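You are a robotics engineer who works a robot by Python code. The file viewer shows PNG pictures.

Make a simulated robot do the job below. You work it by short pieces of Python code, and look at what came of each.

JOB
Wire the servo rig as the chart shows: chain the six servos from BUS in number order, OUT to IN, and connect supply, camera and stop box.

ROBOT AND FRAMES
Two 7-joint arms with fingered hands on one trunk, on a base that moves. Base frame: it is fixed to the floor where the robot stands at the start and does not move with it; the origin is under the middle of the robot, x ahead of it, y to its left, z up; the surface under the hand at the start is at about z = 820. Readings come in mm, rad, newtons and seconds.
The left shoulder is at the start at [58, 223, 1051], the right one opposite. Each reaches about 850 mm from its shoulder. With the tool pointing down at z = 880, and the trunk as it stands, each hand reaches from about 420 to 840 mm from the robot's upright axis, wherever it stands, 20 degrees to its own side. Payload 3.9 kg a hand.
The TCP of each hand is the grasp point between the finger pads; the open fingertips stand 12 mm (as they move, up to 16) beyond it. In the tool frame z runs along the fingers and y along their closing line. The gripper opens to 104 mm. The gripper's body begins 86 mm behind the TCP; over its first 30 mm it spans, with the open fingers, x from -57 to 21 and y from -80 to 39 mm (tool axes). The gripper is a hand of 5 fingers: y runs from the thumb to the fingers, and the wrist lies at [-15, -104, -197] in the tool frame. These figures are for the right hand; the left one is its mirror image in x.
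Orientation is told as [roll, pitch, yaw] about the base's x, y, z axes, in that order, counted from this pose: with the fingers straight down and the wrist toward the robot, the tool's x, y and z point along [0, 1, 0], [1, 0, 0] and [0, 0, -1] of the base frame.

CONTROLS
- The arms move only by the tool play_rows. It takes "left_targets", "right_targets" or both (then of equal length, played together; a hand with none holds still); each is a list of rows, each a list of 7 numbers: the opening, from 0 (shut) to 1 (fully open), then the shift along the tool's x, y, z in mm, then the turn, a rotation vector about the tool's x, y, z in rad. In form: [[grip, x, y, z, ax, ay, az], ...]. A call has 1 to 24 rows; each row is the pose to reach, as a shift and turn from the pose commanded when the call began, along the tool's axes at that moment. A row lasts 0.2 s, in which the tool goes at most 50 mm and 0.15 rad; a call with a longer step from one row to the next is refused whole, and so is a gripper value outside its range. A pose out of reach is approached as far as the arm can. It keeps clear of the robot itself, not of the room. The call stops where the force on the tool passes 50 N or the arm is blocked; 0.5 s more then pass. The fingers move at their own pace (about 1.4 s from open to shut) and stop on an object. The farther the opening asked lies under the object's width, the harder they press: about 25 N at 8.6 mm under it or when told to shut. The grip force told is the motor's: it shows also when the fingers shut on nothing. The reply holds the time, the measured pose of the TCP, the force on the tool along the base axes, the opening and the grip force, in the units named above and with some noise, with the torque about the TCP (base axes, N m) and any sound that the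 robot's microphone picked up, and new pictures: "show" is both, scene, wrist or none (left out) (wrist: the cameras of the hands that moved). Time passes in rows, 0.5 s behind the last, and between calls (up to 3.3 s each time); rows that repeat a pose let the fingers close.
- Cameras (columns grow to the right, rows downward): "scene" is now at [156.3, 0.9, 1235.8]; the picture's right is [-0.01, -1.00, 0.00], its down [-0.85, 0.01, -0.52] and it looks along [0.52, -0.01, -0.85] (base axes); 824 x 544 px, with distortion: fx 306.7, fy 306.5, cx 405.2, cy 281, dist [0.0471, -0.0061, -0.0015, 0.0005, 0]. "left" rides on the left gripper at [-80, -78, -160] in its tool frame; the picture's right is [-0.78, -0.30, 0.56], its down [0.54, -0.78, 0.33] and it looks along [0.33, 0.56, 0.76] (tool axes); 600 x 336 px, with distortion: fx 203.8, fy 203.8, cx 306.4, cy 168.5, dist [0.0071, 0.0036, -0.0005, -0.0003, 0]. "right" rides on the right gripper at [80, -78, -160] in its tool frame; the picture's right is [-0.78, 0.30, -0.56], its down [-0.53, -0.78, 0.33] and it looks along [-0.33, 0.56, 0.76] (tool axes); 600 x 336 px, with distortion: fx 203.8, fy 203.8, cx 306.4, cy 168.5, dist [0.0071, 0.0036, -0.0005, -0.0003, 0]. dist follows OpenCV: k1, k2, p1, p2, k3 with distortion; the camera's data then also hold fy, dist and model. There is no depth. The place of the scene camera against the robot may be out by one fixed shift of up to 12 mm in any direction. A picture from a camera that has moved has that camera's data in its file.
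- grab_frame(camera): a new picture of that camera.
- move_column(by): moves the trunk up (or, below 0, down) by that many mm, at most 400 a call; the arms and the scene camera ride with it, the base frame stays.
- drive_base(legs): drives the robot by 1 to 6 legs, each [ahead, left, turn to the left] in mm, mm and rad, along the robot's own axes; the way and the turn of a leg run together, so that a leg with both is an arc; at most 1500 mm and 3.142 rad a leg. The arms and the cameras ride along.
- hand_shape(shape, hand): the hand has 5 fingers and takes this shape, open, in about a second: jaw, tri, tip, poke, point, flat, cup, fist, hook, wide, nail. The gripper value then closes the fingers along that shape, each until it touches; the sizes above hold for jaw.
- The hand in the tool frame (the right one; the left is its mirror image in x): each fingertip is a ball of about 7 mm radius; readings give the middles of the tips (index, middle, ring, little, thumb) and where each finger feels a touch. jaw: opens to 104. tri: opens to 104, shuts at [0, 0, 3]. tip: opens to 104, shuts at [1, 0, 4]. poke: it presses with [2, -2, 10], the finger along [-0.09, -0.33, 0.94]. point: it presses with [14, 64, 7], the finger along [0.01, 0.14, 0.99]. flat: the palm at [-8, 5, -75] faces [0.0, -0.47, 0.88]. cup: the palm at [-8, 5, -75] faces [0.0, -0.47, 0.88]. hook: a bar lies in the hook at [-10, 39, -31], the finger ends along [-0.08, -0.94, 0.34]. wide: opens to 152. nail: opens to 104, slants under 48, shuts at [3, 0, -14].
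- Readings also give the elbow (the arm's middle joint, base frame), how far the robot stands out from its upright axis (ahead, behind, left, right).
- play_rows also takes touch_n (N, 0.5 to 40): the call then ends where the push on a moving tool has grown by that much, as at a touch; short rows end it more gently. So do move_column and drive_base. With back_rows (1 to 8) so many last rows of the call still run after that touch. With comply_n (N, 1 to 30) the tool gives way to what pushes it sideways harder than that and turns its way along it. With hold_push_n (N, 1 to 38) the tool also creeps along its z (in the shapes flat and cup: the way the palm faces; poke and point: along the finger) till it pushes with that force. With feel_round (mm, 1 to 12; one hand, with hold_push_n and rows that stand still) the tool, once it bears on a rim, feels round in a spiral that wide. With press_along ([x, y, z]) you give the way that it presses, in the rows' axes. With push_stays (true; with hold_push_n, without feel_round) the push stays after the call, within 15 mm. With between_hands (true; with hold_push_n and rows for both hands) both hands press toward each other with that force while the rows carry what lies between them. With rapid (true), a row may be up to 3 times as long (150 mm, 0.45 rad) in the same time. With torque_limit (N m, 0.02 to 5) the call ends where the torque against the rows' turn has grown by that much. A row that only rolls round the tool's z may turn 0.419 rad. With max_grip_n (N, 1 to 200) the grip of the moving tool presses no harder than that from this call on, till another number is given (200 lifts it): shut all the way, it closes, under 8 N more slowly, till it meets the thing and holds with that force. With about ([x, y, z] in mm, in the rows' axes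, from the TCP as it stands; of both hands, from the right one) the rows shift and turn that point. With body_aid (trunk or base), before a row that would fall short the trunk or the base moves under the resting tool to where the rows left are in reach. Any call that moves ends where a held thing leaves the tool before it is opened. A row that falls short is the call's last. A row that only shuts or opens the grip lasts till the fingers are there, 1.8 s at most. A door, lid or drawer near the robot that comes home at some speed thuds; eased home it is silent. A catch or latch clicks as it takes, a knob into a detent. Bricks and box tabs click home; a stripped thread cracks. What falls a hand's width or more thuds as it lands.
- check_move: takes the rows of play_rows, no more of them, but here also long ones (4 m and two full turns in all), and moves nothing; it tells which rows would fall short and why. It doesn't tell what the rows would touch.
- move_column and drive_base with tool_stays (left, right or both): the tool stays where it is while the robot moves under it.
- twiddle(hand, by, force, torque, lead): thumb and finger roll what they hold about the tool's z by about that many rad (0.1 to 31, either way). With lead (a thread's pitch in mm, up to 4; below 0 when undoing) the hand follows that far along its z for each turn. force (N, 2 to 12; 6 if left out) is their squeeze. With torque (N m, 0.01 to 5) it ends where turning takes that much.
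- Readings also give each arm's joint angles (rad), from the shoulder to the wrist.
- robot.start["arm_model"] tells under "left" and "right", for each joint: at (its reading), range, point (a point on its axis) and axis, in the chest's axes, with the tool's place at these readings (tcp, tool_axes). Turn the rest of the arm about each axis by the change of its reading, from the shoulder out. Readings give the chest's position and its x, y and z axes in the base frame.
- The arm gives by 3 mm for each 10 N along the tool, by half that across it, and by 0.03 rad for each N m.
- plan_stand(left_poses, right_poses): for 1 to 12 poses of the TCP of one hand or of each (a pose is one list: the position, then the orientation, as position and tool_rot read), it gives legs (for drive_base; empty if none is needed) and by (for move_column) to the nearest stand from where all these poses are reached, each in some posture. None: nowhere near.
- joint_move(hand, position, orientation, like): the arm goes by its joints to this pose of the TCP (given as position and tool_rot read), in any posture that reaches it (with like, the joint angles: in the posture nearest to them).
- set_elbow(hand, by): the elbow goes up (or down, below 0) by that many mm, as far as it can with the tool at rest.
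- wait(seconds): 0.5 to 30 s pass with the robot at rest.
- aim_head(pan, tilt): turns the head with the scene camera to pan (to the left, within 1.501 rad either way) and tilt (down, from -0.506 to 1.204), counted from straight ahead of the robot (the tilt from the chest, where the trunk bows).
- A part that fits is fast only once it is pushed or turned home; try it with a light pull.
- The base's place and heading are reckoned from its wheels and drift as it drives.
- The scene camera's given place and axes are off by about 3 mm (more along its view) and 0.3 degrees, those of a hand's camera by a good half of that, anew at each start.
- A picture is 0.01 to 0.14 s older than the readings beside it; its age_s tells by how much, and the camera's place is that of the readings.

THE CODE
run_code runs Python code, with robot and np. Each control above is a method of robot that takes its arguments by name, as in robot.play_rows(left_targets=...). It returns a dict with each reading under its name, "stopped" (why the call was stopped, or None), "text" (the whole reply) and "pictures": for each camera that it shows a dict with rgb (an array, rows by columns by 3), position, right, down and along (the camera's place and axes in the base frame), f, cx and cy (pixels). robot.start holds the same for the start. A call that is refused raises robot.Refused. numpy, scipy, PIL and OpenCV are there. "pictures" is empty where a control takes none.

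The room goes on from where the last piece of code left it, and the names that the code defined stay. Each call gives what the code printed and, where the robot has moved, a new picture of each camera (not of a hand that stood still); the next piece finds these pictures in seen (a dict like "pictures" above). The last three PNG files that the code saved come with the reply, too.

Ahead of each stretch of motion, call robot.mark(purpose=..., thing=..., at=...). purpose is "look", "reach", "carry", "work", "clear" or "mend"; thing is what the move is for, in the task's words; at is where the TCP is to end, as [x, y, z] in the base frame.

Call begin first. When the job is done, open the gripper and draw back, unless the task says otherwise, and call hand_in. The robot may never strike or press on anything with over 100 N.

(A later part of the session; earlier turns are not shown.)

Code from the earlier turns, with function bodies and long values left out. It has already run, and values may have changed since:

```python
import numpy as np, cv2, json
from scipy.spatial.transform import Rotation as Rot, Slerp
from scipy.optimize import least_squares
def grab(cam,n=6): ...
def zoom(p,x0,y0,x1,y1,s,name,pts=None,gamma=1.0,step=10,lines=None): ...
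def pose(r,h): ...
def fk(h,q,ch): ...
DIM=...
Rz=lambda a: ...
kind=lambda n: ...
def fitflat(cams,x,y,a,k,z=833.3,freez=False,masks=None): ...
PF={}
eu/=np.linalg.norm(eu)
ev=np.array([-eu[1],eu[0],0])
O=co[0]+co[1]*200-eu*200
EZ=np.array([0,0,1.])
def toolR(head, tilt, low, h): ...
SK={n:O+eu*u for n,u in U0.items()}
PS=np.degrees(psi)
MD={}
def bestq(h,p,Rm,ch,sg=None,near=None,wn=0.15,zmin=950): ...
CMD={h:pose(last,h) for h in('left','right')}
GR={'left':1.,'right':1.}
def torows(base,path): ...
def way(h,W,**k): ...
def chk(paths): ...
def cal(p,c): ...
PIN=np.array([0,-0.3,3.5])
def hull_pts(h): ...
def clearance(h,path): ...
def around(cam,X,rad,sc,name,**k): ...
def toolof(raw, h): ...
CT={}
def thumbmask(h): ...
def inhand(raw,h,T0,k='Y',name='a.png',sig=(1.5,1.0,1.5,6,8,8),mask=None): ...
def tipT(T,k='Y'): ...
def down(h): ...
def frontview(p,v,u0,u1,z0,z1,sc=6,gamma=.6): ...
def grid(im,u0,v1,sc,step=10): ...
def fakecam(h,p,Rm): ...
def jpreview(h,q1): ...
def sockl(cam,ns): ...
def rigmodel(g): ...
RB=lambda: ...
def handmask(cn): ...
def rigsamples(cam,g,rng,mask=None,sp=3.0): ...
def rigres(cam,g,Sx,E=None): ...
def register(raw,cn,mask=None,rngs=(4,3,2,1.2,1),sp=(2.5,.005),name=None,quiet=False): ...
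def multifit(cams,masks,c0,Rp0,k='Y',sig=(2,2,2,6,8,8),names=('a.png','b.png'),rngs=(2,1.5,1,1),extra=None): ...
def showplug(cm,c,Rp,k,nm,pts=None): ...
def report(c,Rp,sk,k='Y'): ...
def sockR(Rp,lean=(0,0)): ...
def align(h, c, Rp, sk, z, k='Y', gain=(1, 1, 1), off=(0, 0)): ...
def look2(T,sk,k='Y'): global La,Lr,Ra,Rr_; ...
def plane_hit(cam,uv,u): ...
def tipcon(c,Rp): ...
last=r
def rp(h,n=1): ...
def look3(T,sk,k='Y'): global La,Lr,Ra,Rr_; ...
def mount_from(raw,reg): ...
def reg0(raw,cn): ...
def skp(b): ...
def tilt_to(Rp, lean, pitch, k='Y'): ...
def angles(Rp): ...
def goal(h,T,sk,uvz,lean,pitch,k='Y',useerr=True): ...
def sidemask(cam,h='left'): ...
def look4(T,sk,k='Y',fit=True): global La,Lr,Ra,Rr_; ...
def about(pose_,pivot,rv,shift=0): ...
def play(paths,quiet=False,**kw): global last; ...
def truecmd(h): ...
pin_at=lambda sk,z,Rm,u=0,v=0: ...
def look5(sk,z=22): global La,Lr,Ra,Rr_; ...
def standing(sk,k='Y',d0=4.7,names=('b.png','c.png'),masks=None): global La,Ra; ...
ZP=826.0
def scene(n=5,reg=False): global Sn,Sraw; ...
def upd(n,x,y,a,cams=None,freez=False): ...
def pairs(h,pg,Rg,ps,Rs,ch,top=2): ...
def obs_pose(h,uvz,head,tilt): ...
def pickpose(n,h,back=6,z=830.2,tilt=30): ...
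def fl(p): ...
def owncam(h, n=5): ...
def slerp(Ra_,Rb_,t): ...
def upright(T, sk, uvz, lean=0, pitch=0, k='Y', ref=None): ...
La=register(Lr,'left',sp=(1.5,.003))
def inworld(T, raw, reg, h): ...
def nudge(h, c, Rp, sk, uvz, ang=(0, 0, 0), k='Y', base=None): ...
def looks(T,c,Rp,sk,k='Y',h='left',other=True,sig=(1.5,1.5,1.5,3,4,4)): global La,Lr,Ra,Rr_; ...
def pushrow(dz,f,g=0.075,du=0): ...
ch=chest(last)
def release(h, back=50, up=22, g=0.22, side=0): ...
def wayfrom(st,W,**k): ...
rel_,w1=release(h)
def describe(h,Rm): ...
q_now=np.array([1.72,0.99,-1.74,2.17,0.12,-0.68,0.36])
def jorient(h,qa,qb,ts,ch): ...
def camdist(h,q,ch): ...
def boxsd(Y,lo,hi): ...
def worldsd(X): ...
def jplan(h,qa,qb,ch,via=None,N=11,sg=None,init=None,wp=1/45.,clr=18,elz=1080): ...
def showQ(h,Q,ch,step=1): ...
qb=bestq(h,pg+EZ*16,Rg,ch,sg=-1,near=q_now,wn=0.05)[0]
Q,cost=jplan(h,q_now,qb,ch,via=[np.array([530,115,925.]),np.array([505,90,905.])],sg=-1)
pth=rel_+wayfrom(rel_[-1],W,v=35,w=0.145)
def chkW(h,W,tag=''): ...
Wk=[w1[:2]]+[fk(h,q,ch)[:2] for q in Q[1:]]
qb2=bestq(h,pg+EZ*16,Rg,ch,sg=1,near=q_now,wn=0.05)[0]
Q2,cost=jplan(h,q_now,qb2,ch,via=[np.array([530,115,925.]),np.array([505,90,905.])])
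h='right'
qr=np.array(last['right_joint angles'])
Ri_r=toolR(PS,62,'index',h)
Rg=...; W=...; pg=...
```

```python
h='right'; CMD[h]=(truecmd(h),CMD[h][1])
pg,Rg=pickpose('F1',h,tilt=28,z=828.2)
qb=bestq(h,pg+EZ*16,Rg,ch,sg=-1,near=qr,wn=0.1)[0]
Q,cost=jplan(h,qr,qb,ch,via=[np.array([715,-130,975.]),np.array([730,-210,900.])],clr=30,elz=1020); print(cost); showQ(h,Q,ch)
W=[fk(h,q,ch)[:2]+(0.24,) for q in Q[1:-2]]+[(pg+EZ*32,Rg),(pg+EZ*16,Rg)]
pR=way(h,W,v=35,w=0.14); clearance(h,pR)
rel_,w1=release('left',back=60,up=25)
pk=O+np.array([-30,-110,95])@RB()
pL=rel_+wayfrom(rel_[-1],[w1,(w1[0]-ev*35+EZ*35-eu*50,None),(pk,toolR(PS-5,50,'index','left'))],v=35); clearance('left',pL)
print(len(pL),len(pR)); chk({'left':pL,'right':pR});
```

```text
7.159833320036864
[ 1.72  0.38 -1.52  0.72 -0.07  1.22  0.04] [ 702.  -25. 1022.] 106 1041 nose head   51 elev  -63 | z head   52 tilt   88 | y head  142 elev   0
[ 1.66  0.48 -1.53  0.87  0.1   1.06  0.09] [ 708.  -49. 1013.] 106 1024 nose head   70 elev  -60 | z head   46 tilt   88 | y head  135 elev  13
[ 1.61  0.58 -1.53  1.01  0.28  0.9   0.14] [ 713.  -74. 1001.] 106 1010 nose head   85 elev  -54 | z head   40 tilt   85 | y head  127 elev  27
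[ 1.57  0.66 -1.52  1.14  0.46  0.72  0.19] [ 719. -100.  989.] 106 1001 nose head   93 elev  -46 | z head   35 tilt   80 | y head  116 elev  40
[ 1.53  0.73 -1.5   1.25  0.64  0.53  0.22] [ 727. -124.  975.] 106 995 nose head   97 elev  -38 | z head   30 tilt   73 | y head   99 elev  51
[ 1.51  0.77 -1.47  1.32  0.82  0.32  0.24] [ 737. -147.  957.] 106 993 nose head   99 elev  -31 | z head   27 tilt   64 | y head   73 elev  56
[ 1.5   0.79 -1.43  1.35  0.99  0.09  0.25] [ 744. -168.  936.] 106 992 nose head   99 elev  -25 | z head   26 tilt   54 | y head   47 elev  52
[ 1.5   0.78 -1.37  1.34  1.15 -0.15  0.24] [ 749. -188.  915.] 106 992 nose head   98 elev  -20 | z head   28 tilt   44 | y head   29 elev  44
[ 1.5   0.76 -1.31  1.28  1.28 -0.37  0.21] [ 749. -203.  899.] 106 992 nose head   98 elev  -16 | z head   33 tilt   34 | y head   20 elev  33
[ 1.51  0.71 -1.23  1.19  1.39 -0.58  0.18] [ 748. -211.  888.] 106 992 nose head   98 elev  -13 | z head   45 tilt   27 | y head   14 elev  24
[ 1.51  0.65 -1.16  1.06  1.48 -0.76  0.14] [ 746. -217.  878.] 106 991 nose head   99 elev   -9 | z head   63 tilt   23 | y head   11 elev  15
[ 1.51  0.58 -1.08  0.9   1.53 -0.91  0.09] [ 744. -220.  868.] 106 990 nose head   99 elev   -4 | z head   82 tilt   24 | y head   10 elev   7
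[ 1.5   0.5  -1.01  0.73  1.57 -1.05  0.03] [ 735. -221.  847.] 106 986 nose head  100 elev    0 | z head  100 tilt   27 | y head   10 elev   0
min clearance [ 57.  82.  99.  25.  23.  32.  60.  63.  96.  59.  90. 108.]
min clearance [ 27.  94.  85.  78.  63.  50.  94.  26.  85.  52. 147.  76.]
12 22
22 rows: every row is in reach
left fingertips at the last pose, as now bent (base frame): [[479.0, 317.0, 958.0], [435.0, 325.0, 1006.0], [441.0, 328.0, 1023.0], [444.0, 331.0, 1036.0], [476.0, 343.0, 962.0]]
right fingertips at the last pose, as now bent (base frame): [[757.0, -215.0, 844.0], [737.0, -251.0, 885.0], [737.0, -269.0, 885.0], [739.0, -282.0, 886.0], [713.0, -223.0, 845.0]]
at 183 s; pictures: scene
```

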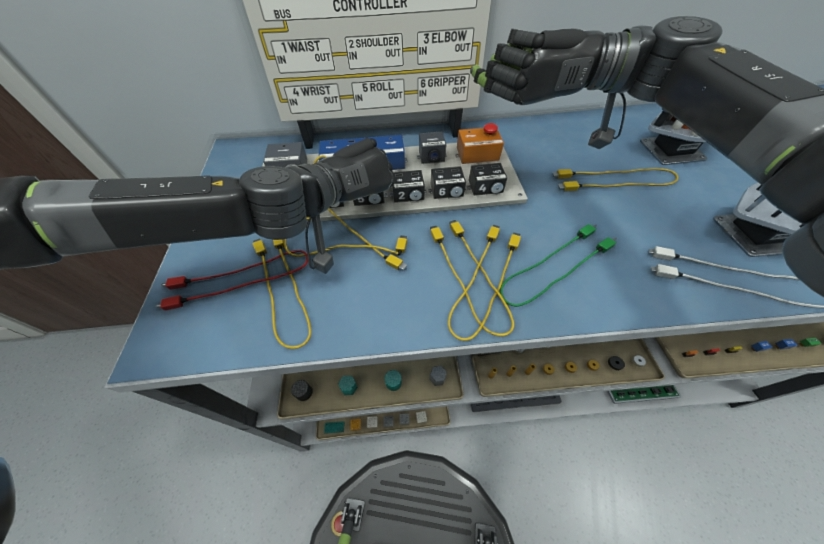

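```python
robot.mark(purpose="reach",thing="yellow lead's plug (for servo 4 OUT); left hand lets go of 5 OUT",at=fl(pg))
play({'left':pL,'right':pR})
def flatfit(h,n,name='a.png',mask=False):
    raw=grab(h,5); c_=cal(raw,h); k=kind(n)
    f_,e=fitflat([c_],*PF[n][[0,1,3]],k,z=ZP,masks=[thumbmask(h)] if mask else None); print(n,'hand cam',f_,round(e,1),'was',PF[n],'tag-reading',toolof(raw,h)[0]-pose(last,h)[0])
    if name: showplug(c_,f_[:3],Rz(np.radians(f_[3])),k,name)
    pt,Rt=toolof(raw,h); T=(Rt.T@(f_[:3]-pt),Rt.T@Rz(np.radians(f_[3]))); print('T',T[0],'yaw',np.degrees(T[1][1,0]).round(1)); return f_,T,raw
f_,T,raw=flatfit('right','F1')
```

```text
t 187.9 stopped None
  left [475.  328.3 962.9] dcmd [ 0.32 -1.72  1.65] drot [-0.07  0.09 -0.09] F [0.2, -0.2, 1.1] T [0.02, 0.04, 0.04] w 27.5 gf 0.1 q [ 2.27  1.65 -1.86  2.2   1.75 -0.75 -1.18] 
    tips [-0.2, 20.6, 3.9] [0.0, -20.3, 2.8]
  right [ 735.1 -221.1  848.9] dcmd [ 0.11 -0.14  1.61] drot [-0.12 -0.2  -0.1 ] F [0.6, -0.6, 0.4] T [-0.01, 0.02, 0.03] w 24.9 gf 0.2 q [ 1.98  0.44 -2.47  0.74 -0.08  0.71  2.77] 
    tips [-0.2, 18.3, 3.6] [-0.2, -21.1, 2.6]
   left joints allow a turn about the tool's z of [3.316, -0.524]
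   right joints allow a turn about the tool's z of [0.175, -0.349]
F1 hand cam [ 734.67 -213.82  826.    100.84] 9.6 was [ 733.36 -213.49  826.    100.01] tag-reading [ 1.15 -1.95 -1.5 ]
T [-1.63 -0.05 23.3 ] yaw -0.9
at 188 s; pictures: scene, right, left, a.png
```

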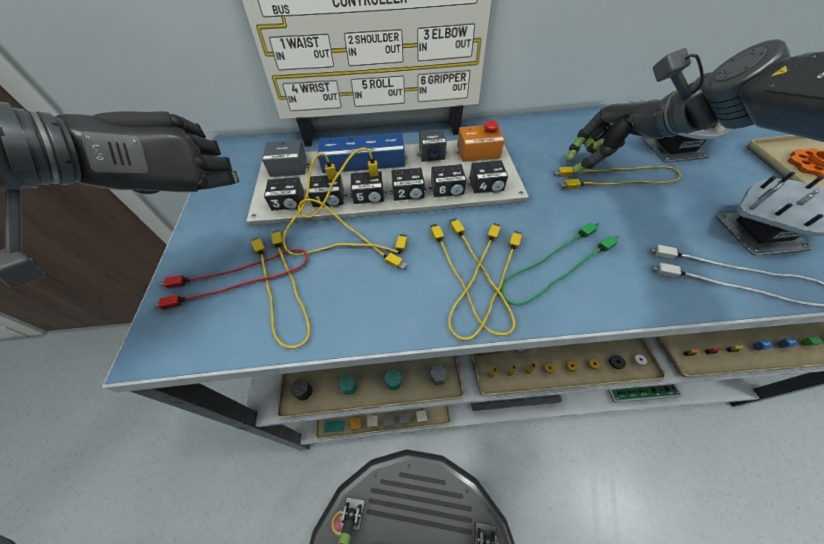

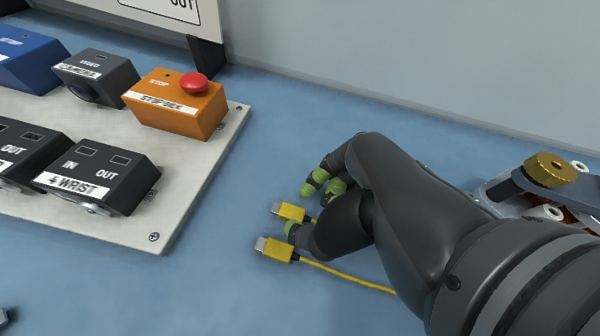

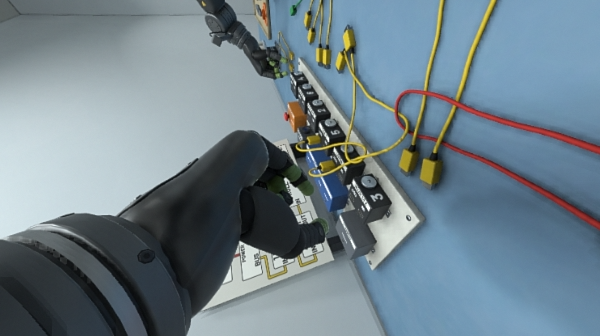

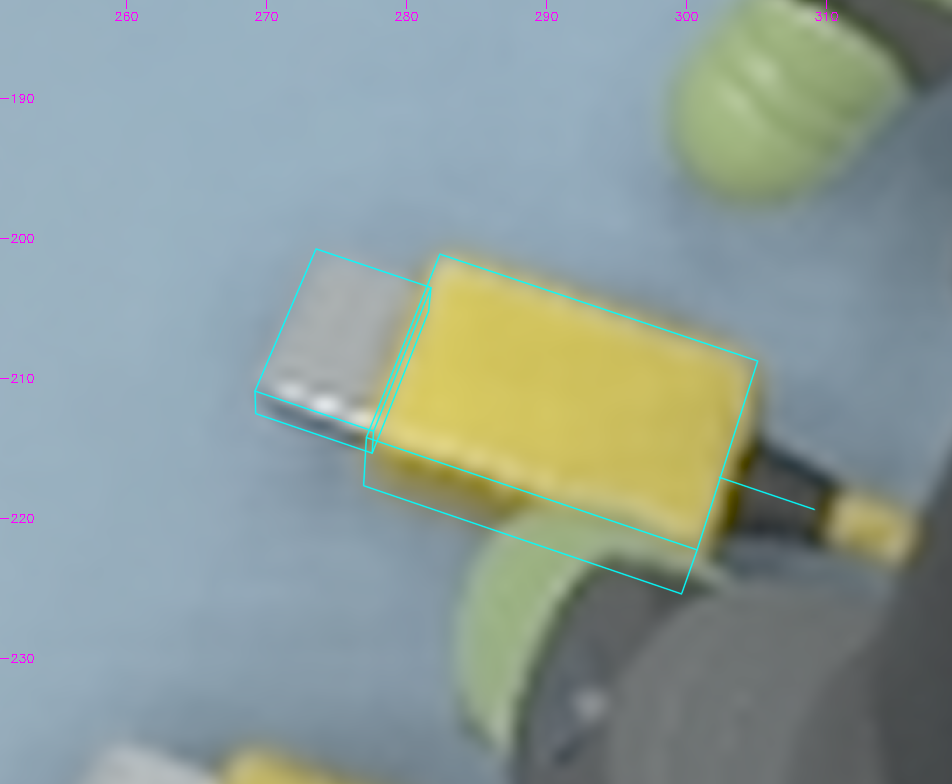

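```python
def grasp(h,n,tilt=28,back=6,z=828.0,g=0.09,g0=0.22,dxy=(0,0)):
    pg,Rg=pickpose(n,h,tilt=tilt,z=z,back=back); e=pose(last,h)[0]-CMD[h][0]; pg=pg-0.5*e+np.r_[dxy,0]
    pth=way(h,[(pg,Rg,g0)],v=10)+[(pg,Rg,g0),(pg,Rg,g),(pg,Rg,g)]
    return play({h:pth})
h='right'
PF['F1']=np.array([734.0,-213.6,826,100.4])
grasp(h,'F1')
f_,T,raw=flatfit(h,'F1',mask=True)
```

```text
t 189.8 stopped None
  right [ 735.3 -221.2  832. ] dcmd [-0.32 -0.21  1.71] drot [-0.17 -0.26 -0.09] F [-0.9, -0.2, 3.8] T [-0.02, 0.07, -0.01] w 14.7 gf 17.0 q [ 1.89  0.44 -2.37  0.68 -0.17  0.73  2.77] 
    tips [1.5, 10.8, 2.6] [1.6, -15.5, 3.1]
   left_mean force [0.0, 0.06, 0.15]
   right_mean force [-0.57, -0.24, 3.3]
   right_touch [[2.1, 6.1, 2.7], None, None, None, [0.3, -11.1, 4.7]]
   right joints allow a turn about the tool's z of [0.175, -0.349]
F1 hand cam [ 735.66 -211.14  826.     99.04] 12.0 was [ 734.  -213.6  826.   100.4] tag-reading [ 2.73 -0.19 -1.64]
T [ 7.28 -0.48  8.74] yaw 1.4
at 191 s; pictures: scene, right, a.png
```

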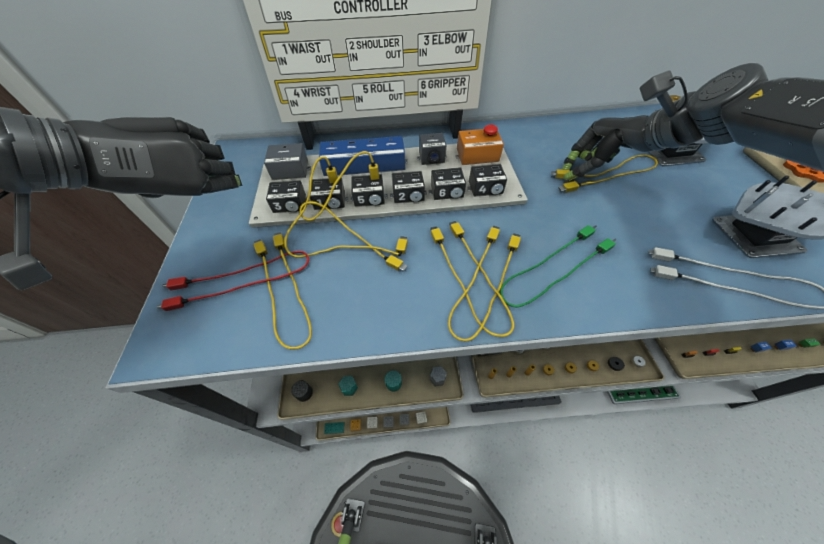

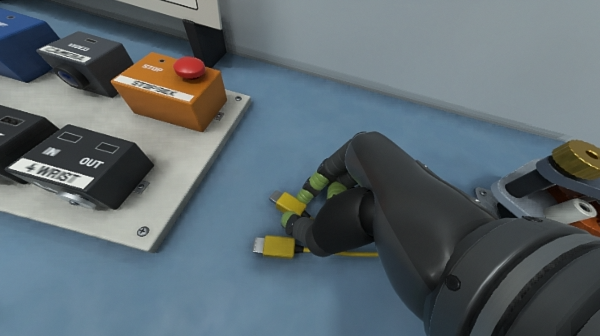

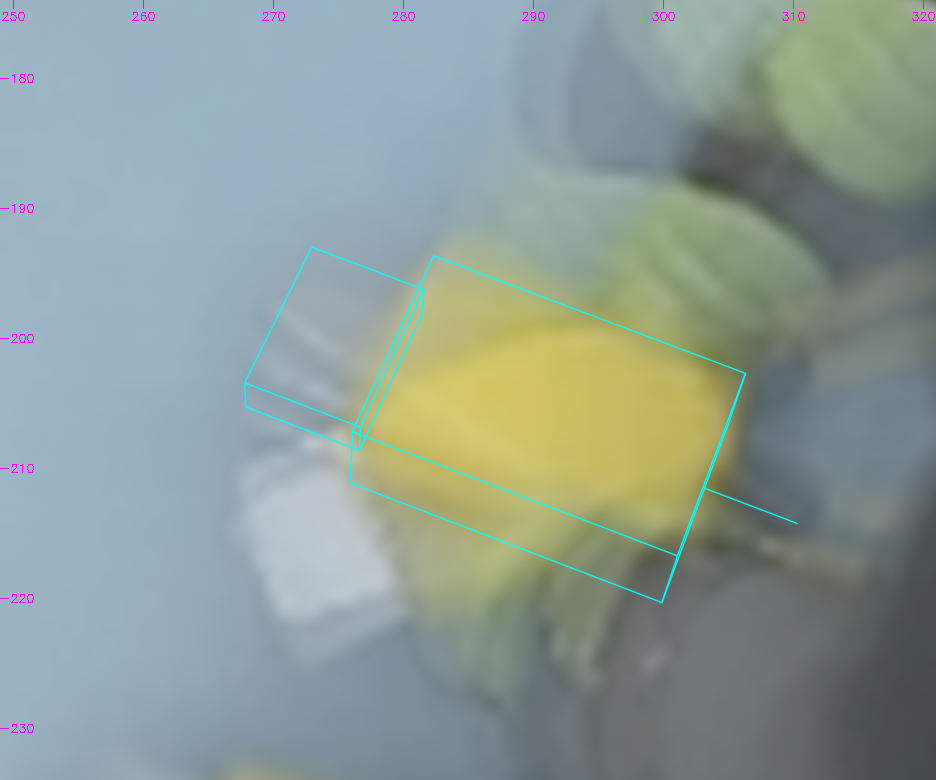

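```python
Rr_=grab('right',4); Ra=cal(Rr_,'right'); zoom(Rr_,230,150,390,280,8,'a.png',gamma=.8)
Sn=scene(6); around(Sn,[720,-280,830],60,9,'b.png',gamma=.8)
r_=robot.check_move(right_targets=[[GR['right'],0,0,0,0,0,0]]); print(r_['text'])
```

```text
every row is in reach
right fingertips at the last pose, as now bent (base frame): [[747.0, -216.0, 828.0], [740.0, -255.0, 878.0], [740.0, -273.0, 876.0], [743.0, -286.0, 875.0], [721.0, -217.0, 832.0]]
at 191 s; pictures: scene, a.png, b.png
```

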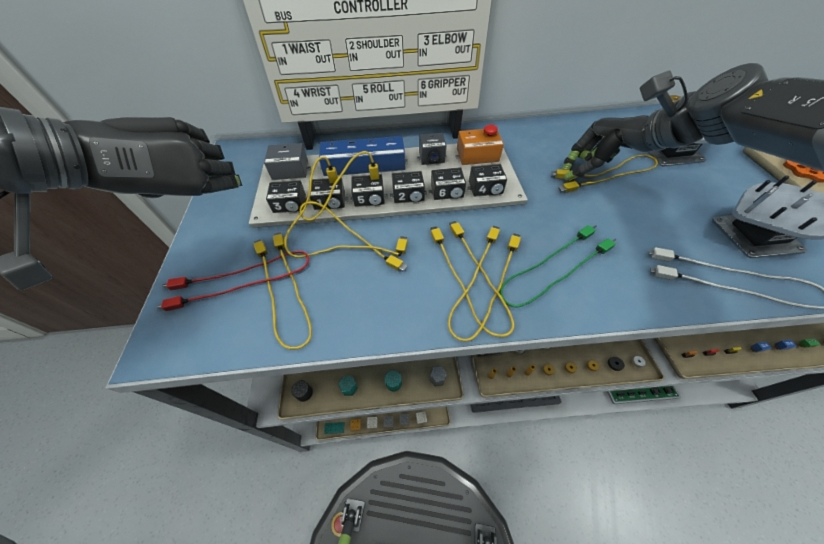

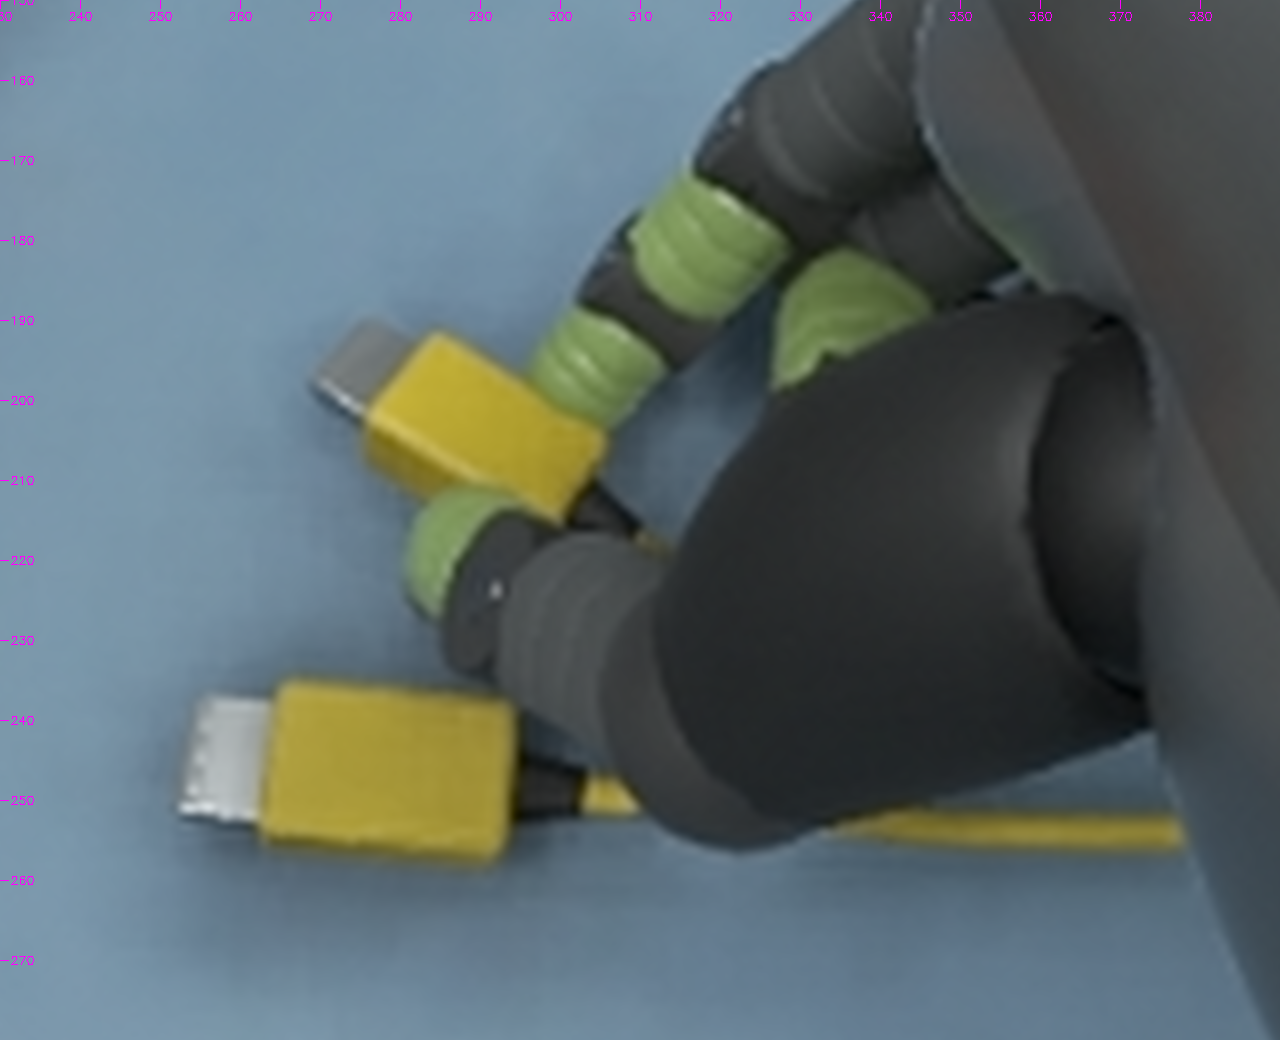

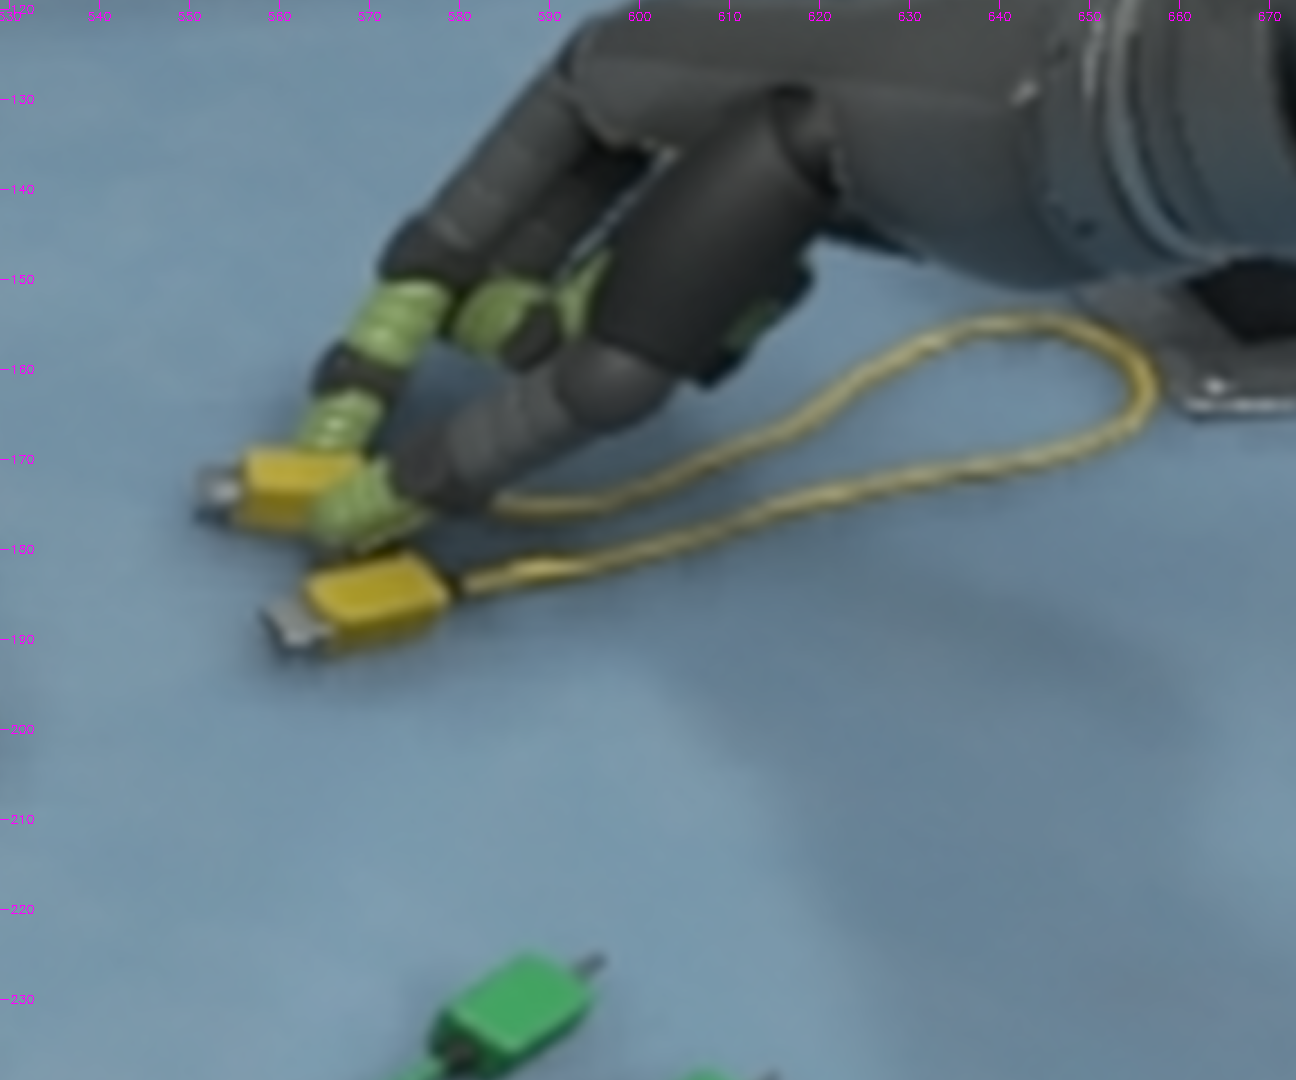

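```python
robot.mark(purpose="mend",thing="yellow lead's plug (for servo 4 OUT)",at=fl(CMD[h][0]))
p,Rm=CMD[h]
play({h:[(p,Rm,0.15),(p+EZ*1.5,Rm,0.23),(p+EZ*1.5,Rm,0.23)]})
f_,T,raw=flatfit(h,'F1',mask=False); zoom(raw,230,150,390,280,7,'b.png',gamma=.8);
```

```text
t 192.0 stopped None
  right [ 736.9 -221.9  831.5] dcmd [ 1.28 -0.91 -0.29] drot [-0.28 -0.28  0.08] F [-0.5, 0.0, 0.1] T [-0.02, 0.04, 0.01] w 24.6 gf 0.0 q [ 1.9   0.44 -2.37  0.69 -0.17  0.72  2.77] 
    tips [0.5, 17.1, 4.0] [5.6, -18.2, 2.5]
   right joints allow a turn about the tool's z of [0.175, -0.349]
F1 hand cam [ 734.32 -213.23  826.     99.74] 27.8 was [ 734.  -213.6  826.   100.4] tag-reading [ 0.93 -1.07 -0.04]
T [ 6.53 -1.7   9.57] yaw 0.7
at 192 s; pictures: scene, right, a.png, b.png
```

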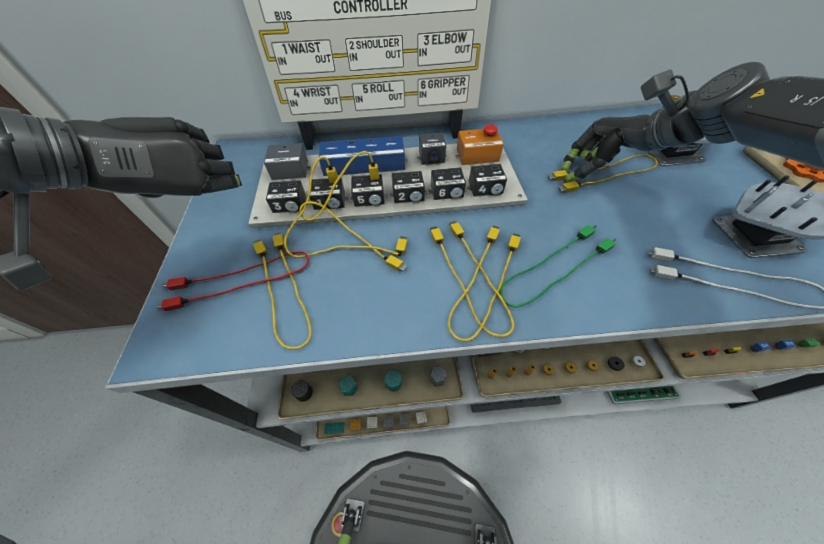

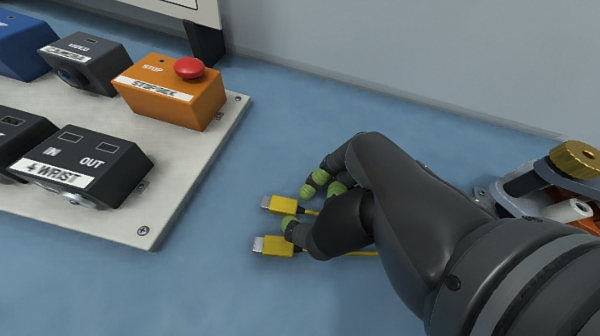

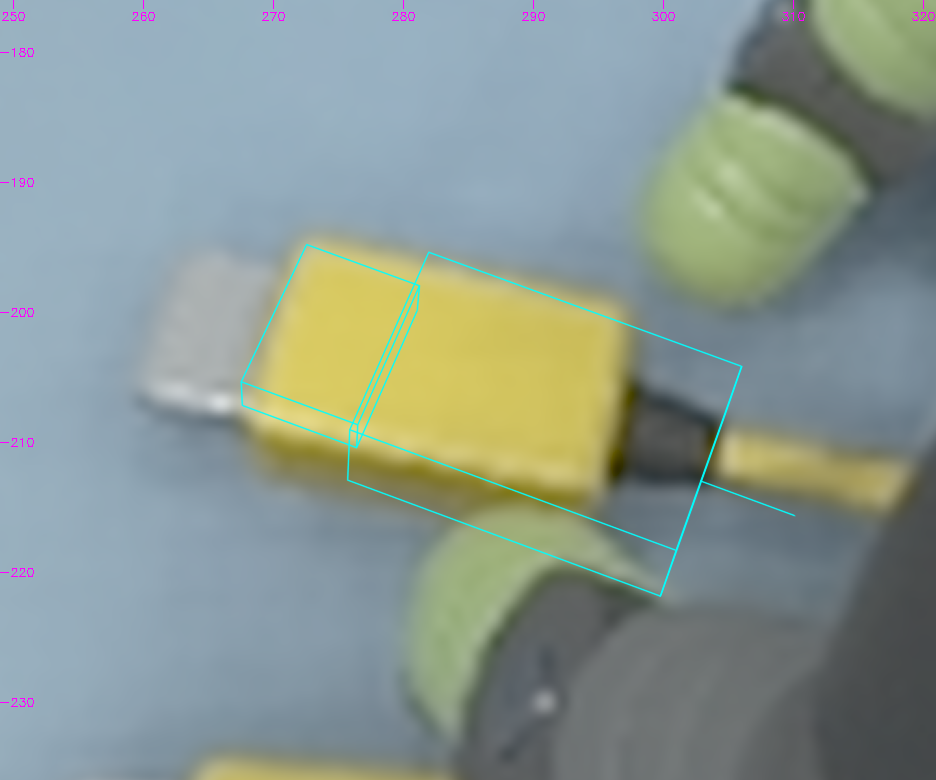

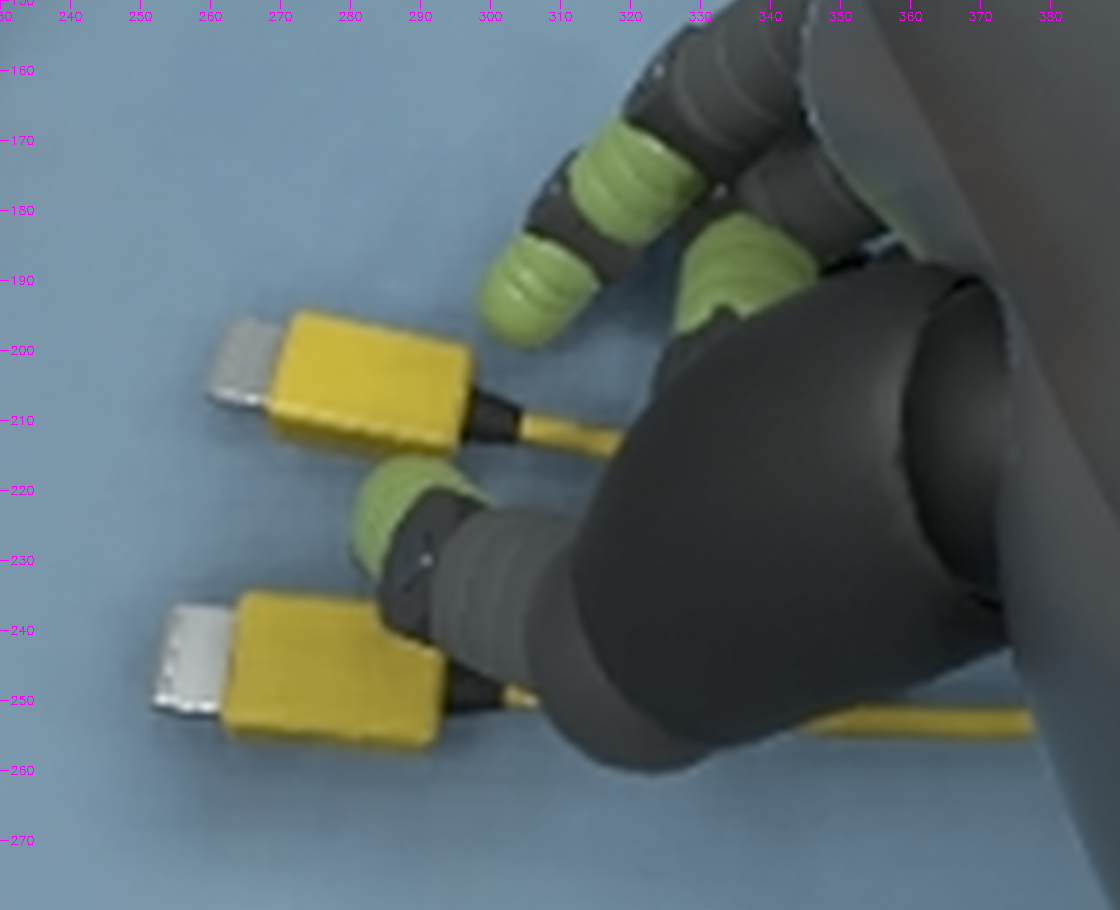

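```python
PF['F1']=np.array([733.5,-204.5,826,107.])
f_,T,raw=flatfit(h,'F1',mask=False,name='b.png'); PF['F1']=f_-[0.9,-1.0,0,0]
pg,Rg=pickpose('F1',h,tilt=28,z=828.6,back=5); p,Rm=CMD[h]
pth=[(p+EZ*4,Rm,0.27),((p+pg)/2+EZ*5,slerp(Rm,Rg,.5),0.27),(pg+EZ*4,Rg,0.25),(pg+EZ*1,Rg,0.22)]
chk({h:pth+[(pg,Rg,.2)]}); print(pg-p)
```

```text
F1 hand cam [ 732.52 -205.28  826.    108.23] 8.9 was [ 733.5 -204.5  826.   107. ] tag-reading [ 0.93 -1.07 -0.04]
T [13.75 -2.03 13.34] yaw -7.8
5 rows: every row is in reach
right fingertips at the last pose, as now bent (base frame): [[751.0, -203.0, 829.0], [742.0, -243.0, 878.0], [745.0, -261.0, 876.0], [749.0, -273.0, 876.0], [715.0, -211.0, 833.0]]
[-1.64 10.5  -0.1 ]
at 192 s; pictures: scene, b.png
```

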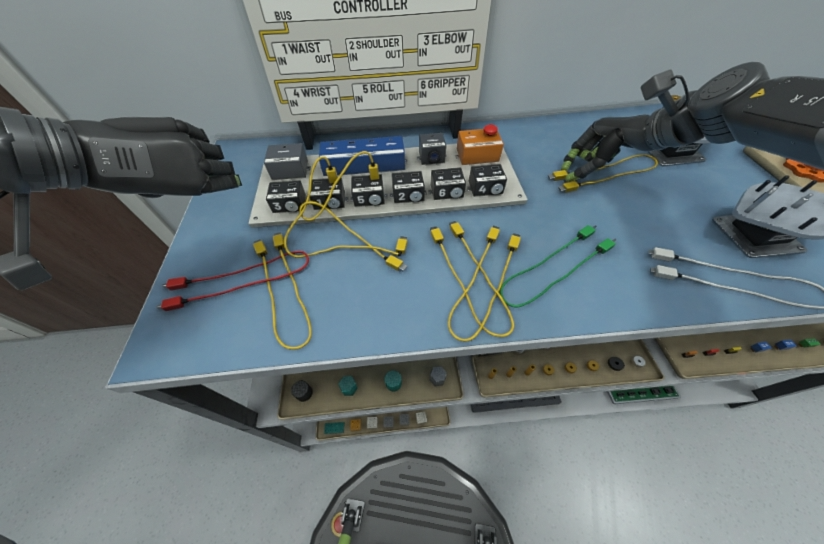

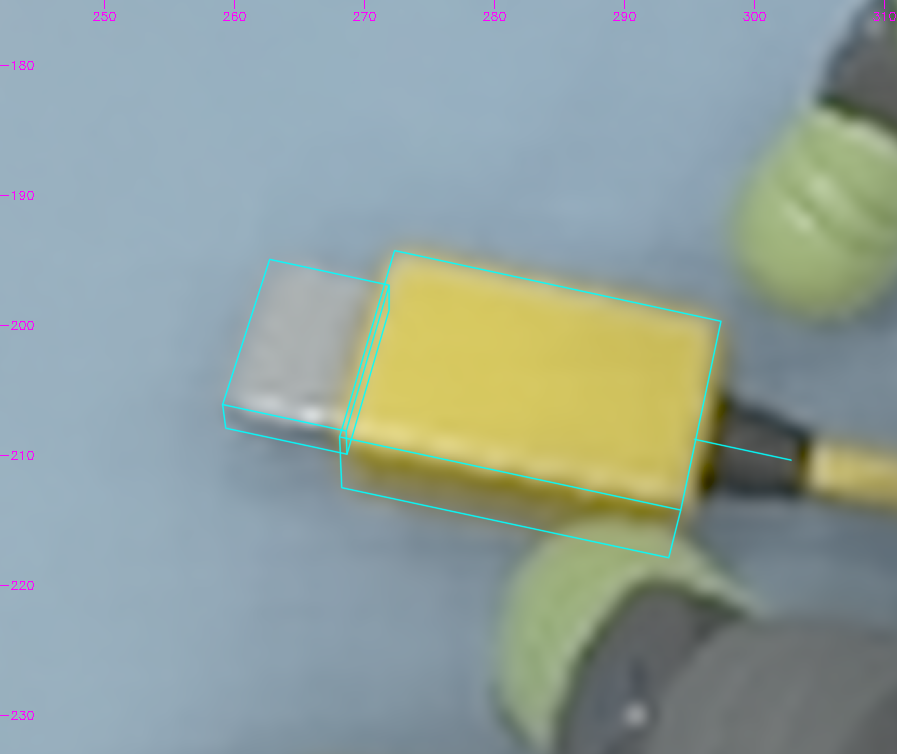

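```python
TD={'left':np.array([-2.7,1.3,7.7]),'right':np.array([3.4,-0.5,7.2])}
def grasp_pose(h,f_,raw,tilt=28,z=828.3):
    pt,Rt=toolof(raw,h); pm,Rm=pose(last,h); Rg=toolR(f_[3],tilt,'little',h)
    d=f_[:3]-Rg@TD[h]-pt; d[2]=z-(pm+Rg@PIN)[2]
    e=pm-CMD[h][0]; return CMD[h][0]+d+0.3*e*[0,0,1],Rg@Rt.T@CMD[h][1]
pg,Rg=grasp_pose(h,f_,raw); p,Rm=CMD[h]; print(pg-p)
g=0.112
pth=[(p+EZ*4,Rm,0.27),((p+pg)/2+EZ*5,slerp(Rm,Rg,.5),0.27),(pg+EZ*4,Rg,0.25),(pg+EZ*1,Rg,0.22),(pg,Rg,0.22),(pg,Rg,0.18),(pg,Rg,g),(pg,Rg,g)]
play({h:pth})
PF['F1']=f_; f_,T,raw=flatfit(h,'F1',mask=True)
```

```text
[-2.84 11.79 -0.2 ]
t 194.4 stopped None
  right [ 733.8 -209.2  831.1] dcmd [ 1.02  0.01 -0.49] drot [ 0.06 -0.18  0.25] F [0.6, 0.0, -0.6] T [0.03, -0.02, 0.0] w 17.5 gf 20.4 q [ 1.81  0.37 -2.29  0.47 -0.14  0.93  2.63] 
    tips [2.3, 12.7, 3.1] [0.7, -12.0, 0.7]
   left_mean force [0.07, -0.03, 0.1]
   right_mean force [-0.38, -0.02, 0.34]
   right_touch [[2.0, 8.9, 2.4], None, None, None, [1.0, -7.6, 0.0]]
   right joints allow a turn about the tool's z of [0.175, 0.0]
F1 hand cam [ 733.99 -204.24  826.    112.11] 7.9 was [ 732.52 -205.28  826.    108.23] tag-reading [ 0.93 -1.83 -0.82]
T [3.83 1.44 6.94] yaw -3.7
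at 195 s; pictures: scene, right, a.png
```

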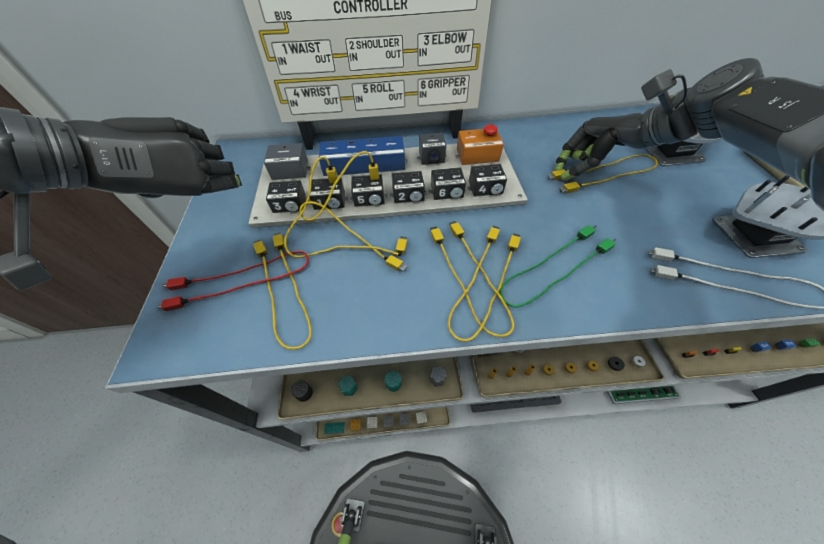

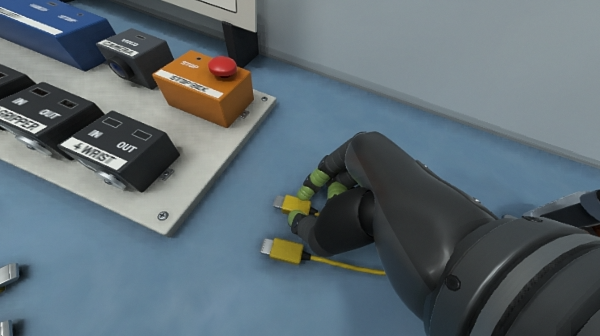

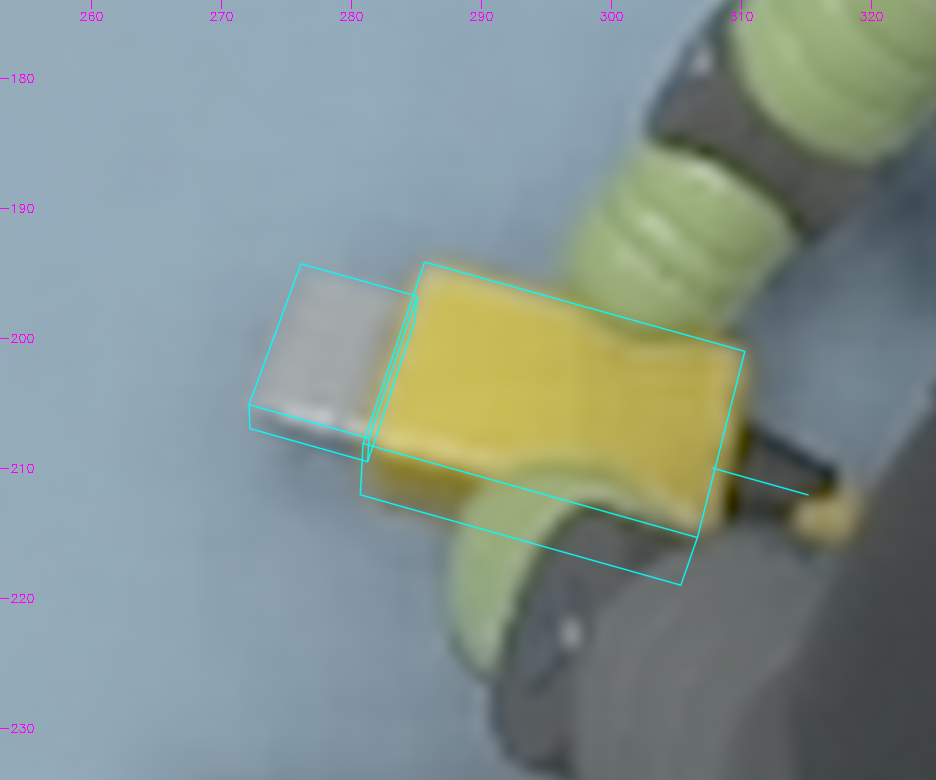

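```python
YB={'left':1.5,'right':0.8}
def carry_path(h,T,sk,k='Y',hz=6,lift=40,mid=None,tgt=(0.2,0.6),lean=0):
    Tt=(T[0]-[0,YB[h],0],T[1]); ph,Rh=upright(Tt,sk,(tgt[0],tgt[1],hz),lean=lean,ref=toolR(PS,60,'index',h),k=k); pc,Rc_=CMD[h]
    W=[(pc+EZ*lift+(ph-pc)*[.04,.04,0],slerp(Rc_,Rh,.08))]+(mid(ph,Rh,pc,Rc_) if mid else [(ph-ev*70+EZ*25,slerp(Rc_,Rh,.72))])+[(ph-ev*10+EZ*16,Rh),(ph,Rh)]
    pth=way(h,W,v=30,w=0.12,rnd=20); clearance(h,pth)
    print('tip',np.array([RB()@(p+Rm@tipT(T,k)-sk) for p,Rm,g in pth]).round()[::2].tolist()); return pth
sk=SK['4O']; CMD[h]=(truecmd(h),CMD[h][1])
pth=carry_path(h,T,sk,mid=lambda ph,Rh,pc,Rc_:[(ph+eu*70-ev*35+EZ*20,slerp(Rc_,Rh,.6))]); chk({h:pth});
```

```text
min clearance [ 54. 126.  98.  27.  25.  33.  63.  40.  97.  58.  92. 103.]
tip [[115.0, 10.0, -26.0], [104.0, 0.0, 2.0], [91.0, -13.0, 9.0], [79.0, -25.0, 16.0], [67.0, -36.0, 23.0], [55.0, -43.0, 30.0], [38.0, -34.0, 26.0], [21.0, -24.0, 24.0], [4.0, -13.0, 22.0], [-1.0, 1.0, 6.0]]
19 rows: every row is in reach
right fingertips at the last pose, as now bent (base frame): [[681.0, -60.0, 901.0], [637.0, -89.0, 937.0], [640.0, -92.0, 954.0], [642.0, -94.0, 966.0], [685.0, -84.0, 898.0]]
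at 195 s; pictures: scene
```

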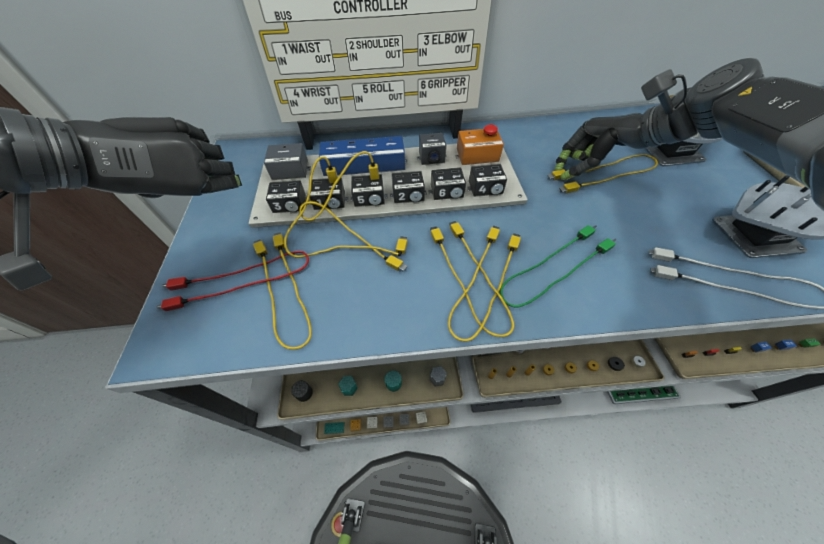

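```python
def hoverfit(h,T,sk,k='Y',sig=(1.5,.8,.5,1.5,2.5,4),other=False,skip=False):
    global La
    raw=grab(h,6); A=register(raw,h,sp=(1.5,.003)); La=A
    pm,Rm=pose(last,h); print('dead reckoning tip',RB()@(pm+Rm@(tipT(T,k)-[0,YB[h],0])-sk))
    c,Rp=inworld(T,raw,A,h); print('as picked:',end=' '); report(c,Rp,sk,k); print('   ',angles(Rp))
    DIM[k]['skipnose']=skip
    T1=inhand(raw,h,T,k=k,name=None,sig=sig); DIM[k]['skipnose']=False
    c,Rp=inworld(T1,raw,A,h); print('refit:',end=' '); report(c,Rp,sk,k); print('    lean,pitch,roll',angles(Rp)); showplug(A,c,Rp,k,'a.png')
    if other:
        o='right' if h=='left' else 'left'; B=register(grab(o,6),o,quiet=True,rngs=(5,3,2,1.2,1)); showplug(B,c,Rp,k,'b.png')
    return c,Rp,T1
robot.mark(purpose="carry",thing="yellow lead's plug to servo 4 OUT",at=fl(pth[-1][0]-EZ*15))
play({h:pth},max_grip_n=18)
c,Rp,T1=hoverfit(h,T,sk,other=True)
```

```text
t 199.2 stopped None
  right [682.  -73.3 900.8] dcmd [-1.53 -0.55 -0.7 ] drot [-0.02 -0.05  0.11] F [0.0, 0.2, -0.4] T [-0.01, -0.01, 0.03] w 17.5 gf 17.3 q [ 1.75  0.71 -1.72  1.5  -0.85  0.27  1.19] 
    tips [0.4, 12.9, 2.4] [0.7, -12.0, 0.7]
   right_touch [[1.0, 9.5, 3.2], None, None, None, [0.2, -6.9, 2.4]]
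   right joints allow a turn about the tool's z of [4.363, -4.014]
register right N 323 med 0.175 shift(u,v,z) [-0.16  1.09 -2.27] turn mrad [1.61 2.21 0.47]
dead reckoning tip [ 0.37 -1.    5.31]
as picked: tip rel socket (u,v,z) [-0.9   2.26  6.66] axis [-0.  0. -1.] width dir [ 1.  0. -0.]
    [0.2  0.16 0.08]
in hand: shift [-0.72  0.61 -0.2 ] +- [0.1  0.26 0.51] turn(roll,pitch,yaw) [ 0.42  1.78 -2.27] +- [1.02 1.39 0.76] rms 0.17 47
refit: tip rel socket (u,v,z) [-1.33  3.3   7.53] axis [-0.04  0.03 -1.  ] width dir [ 1.   -0.01 -0.04]
    lean,pitch,roll [ 2.46  1.94 -0.3 ]
at 200 s; pictures: scene, right, a.png, b.png
```

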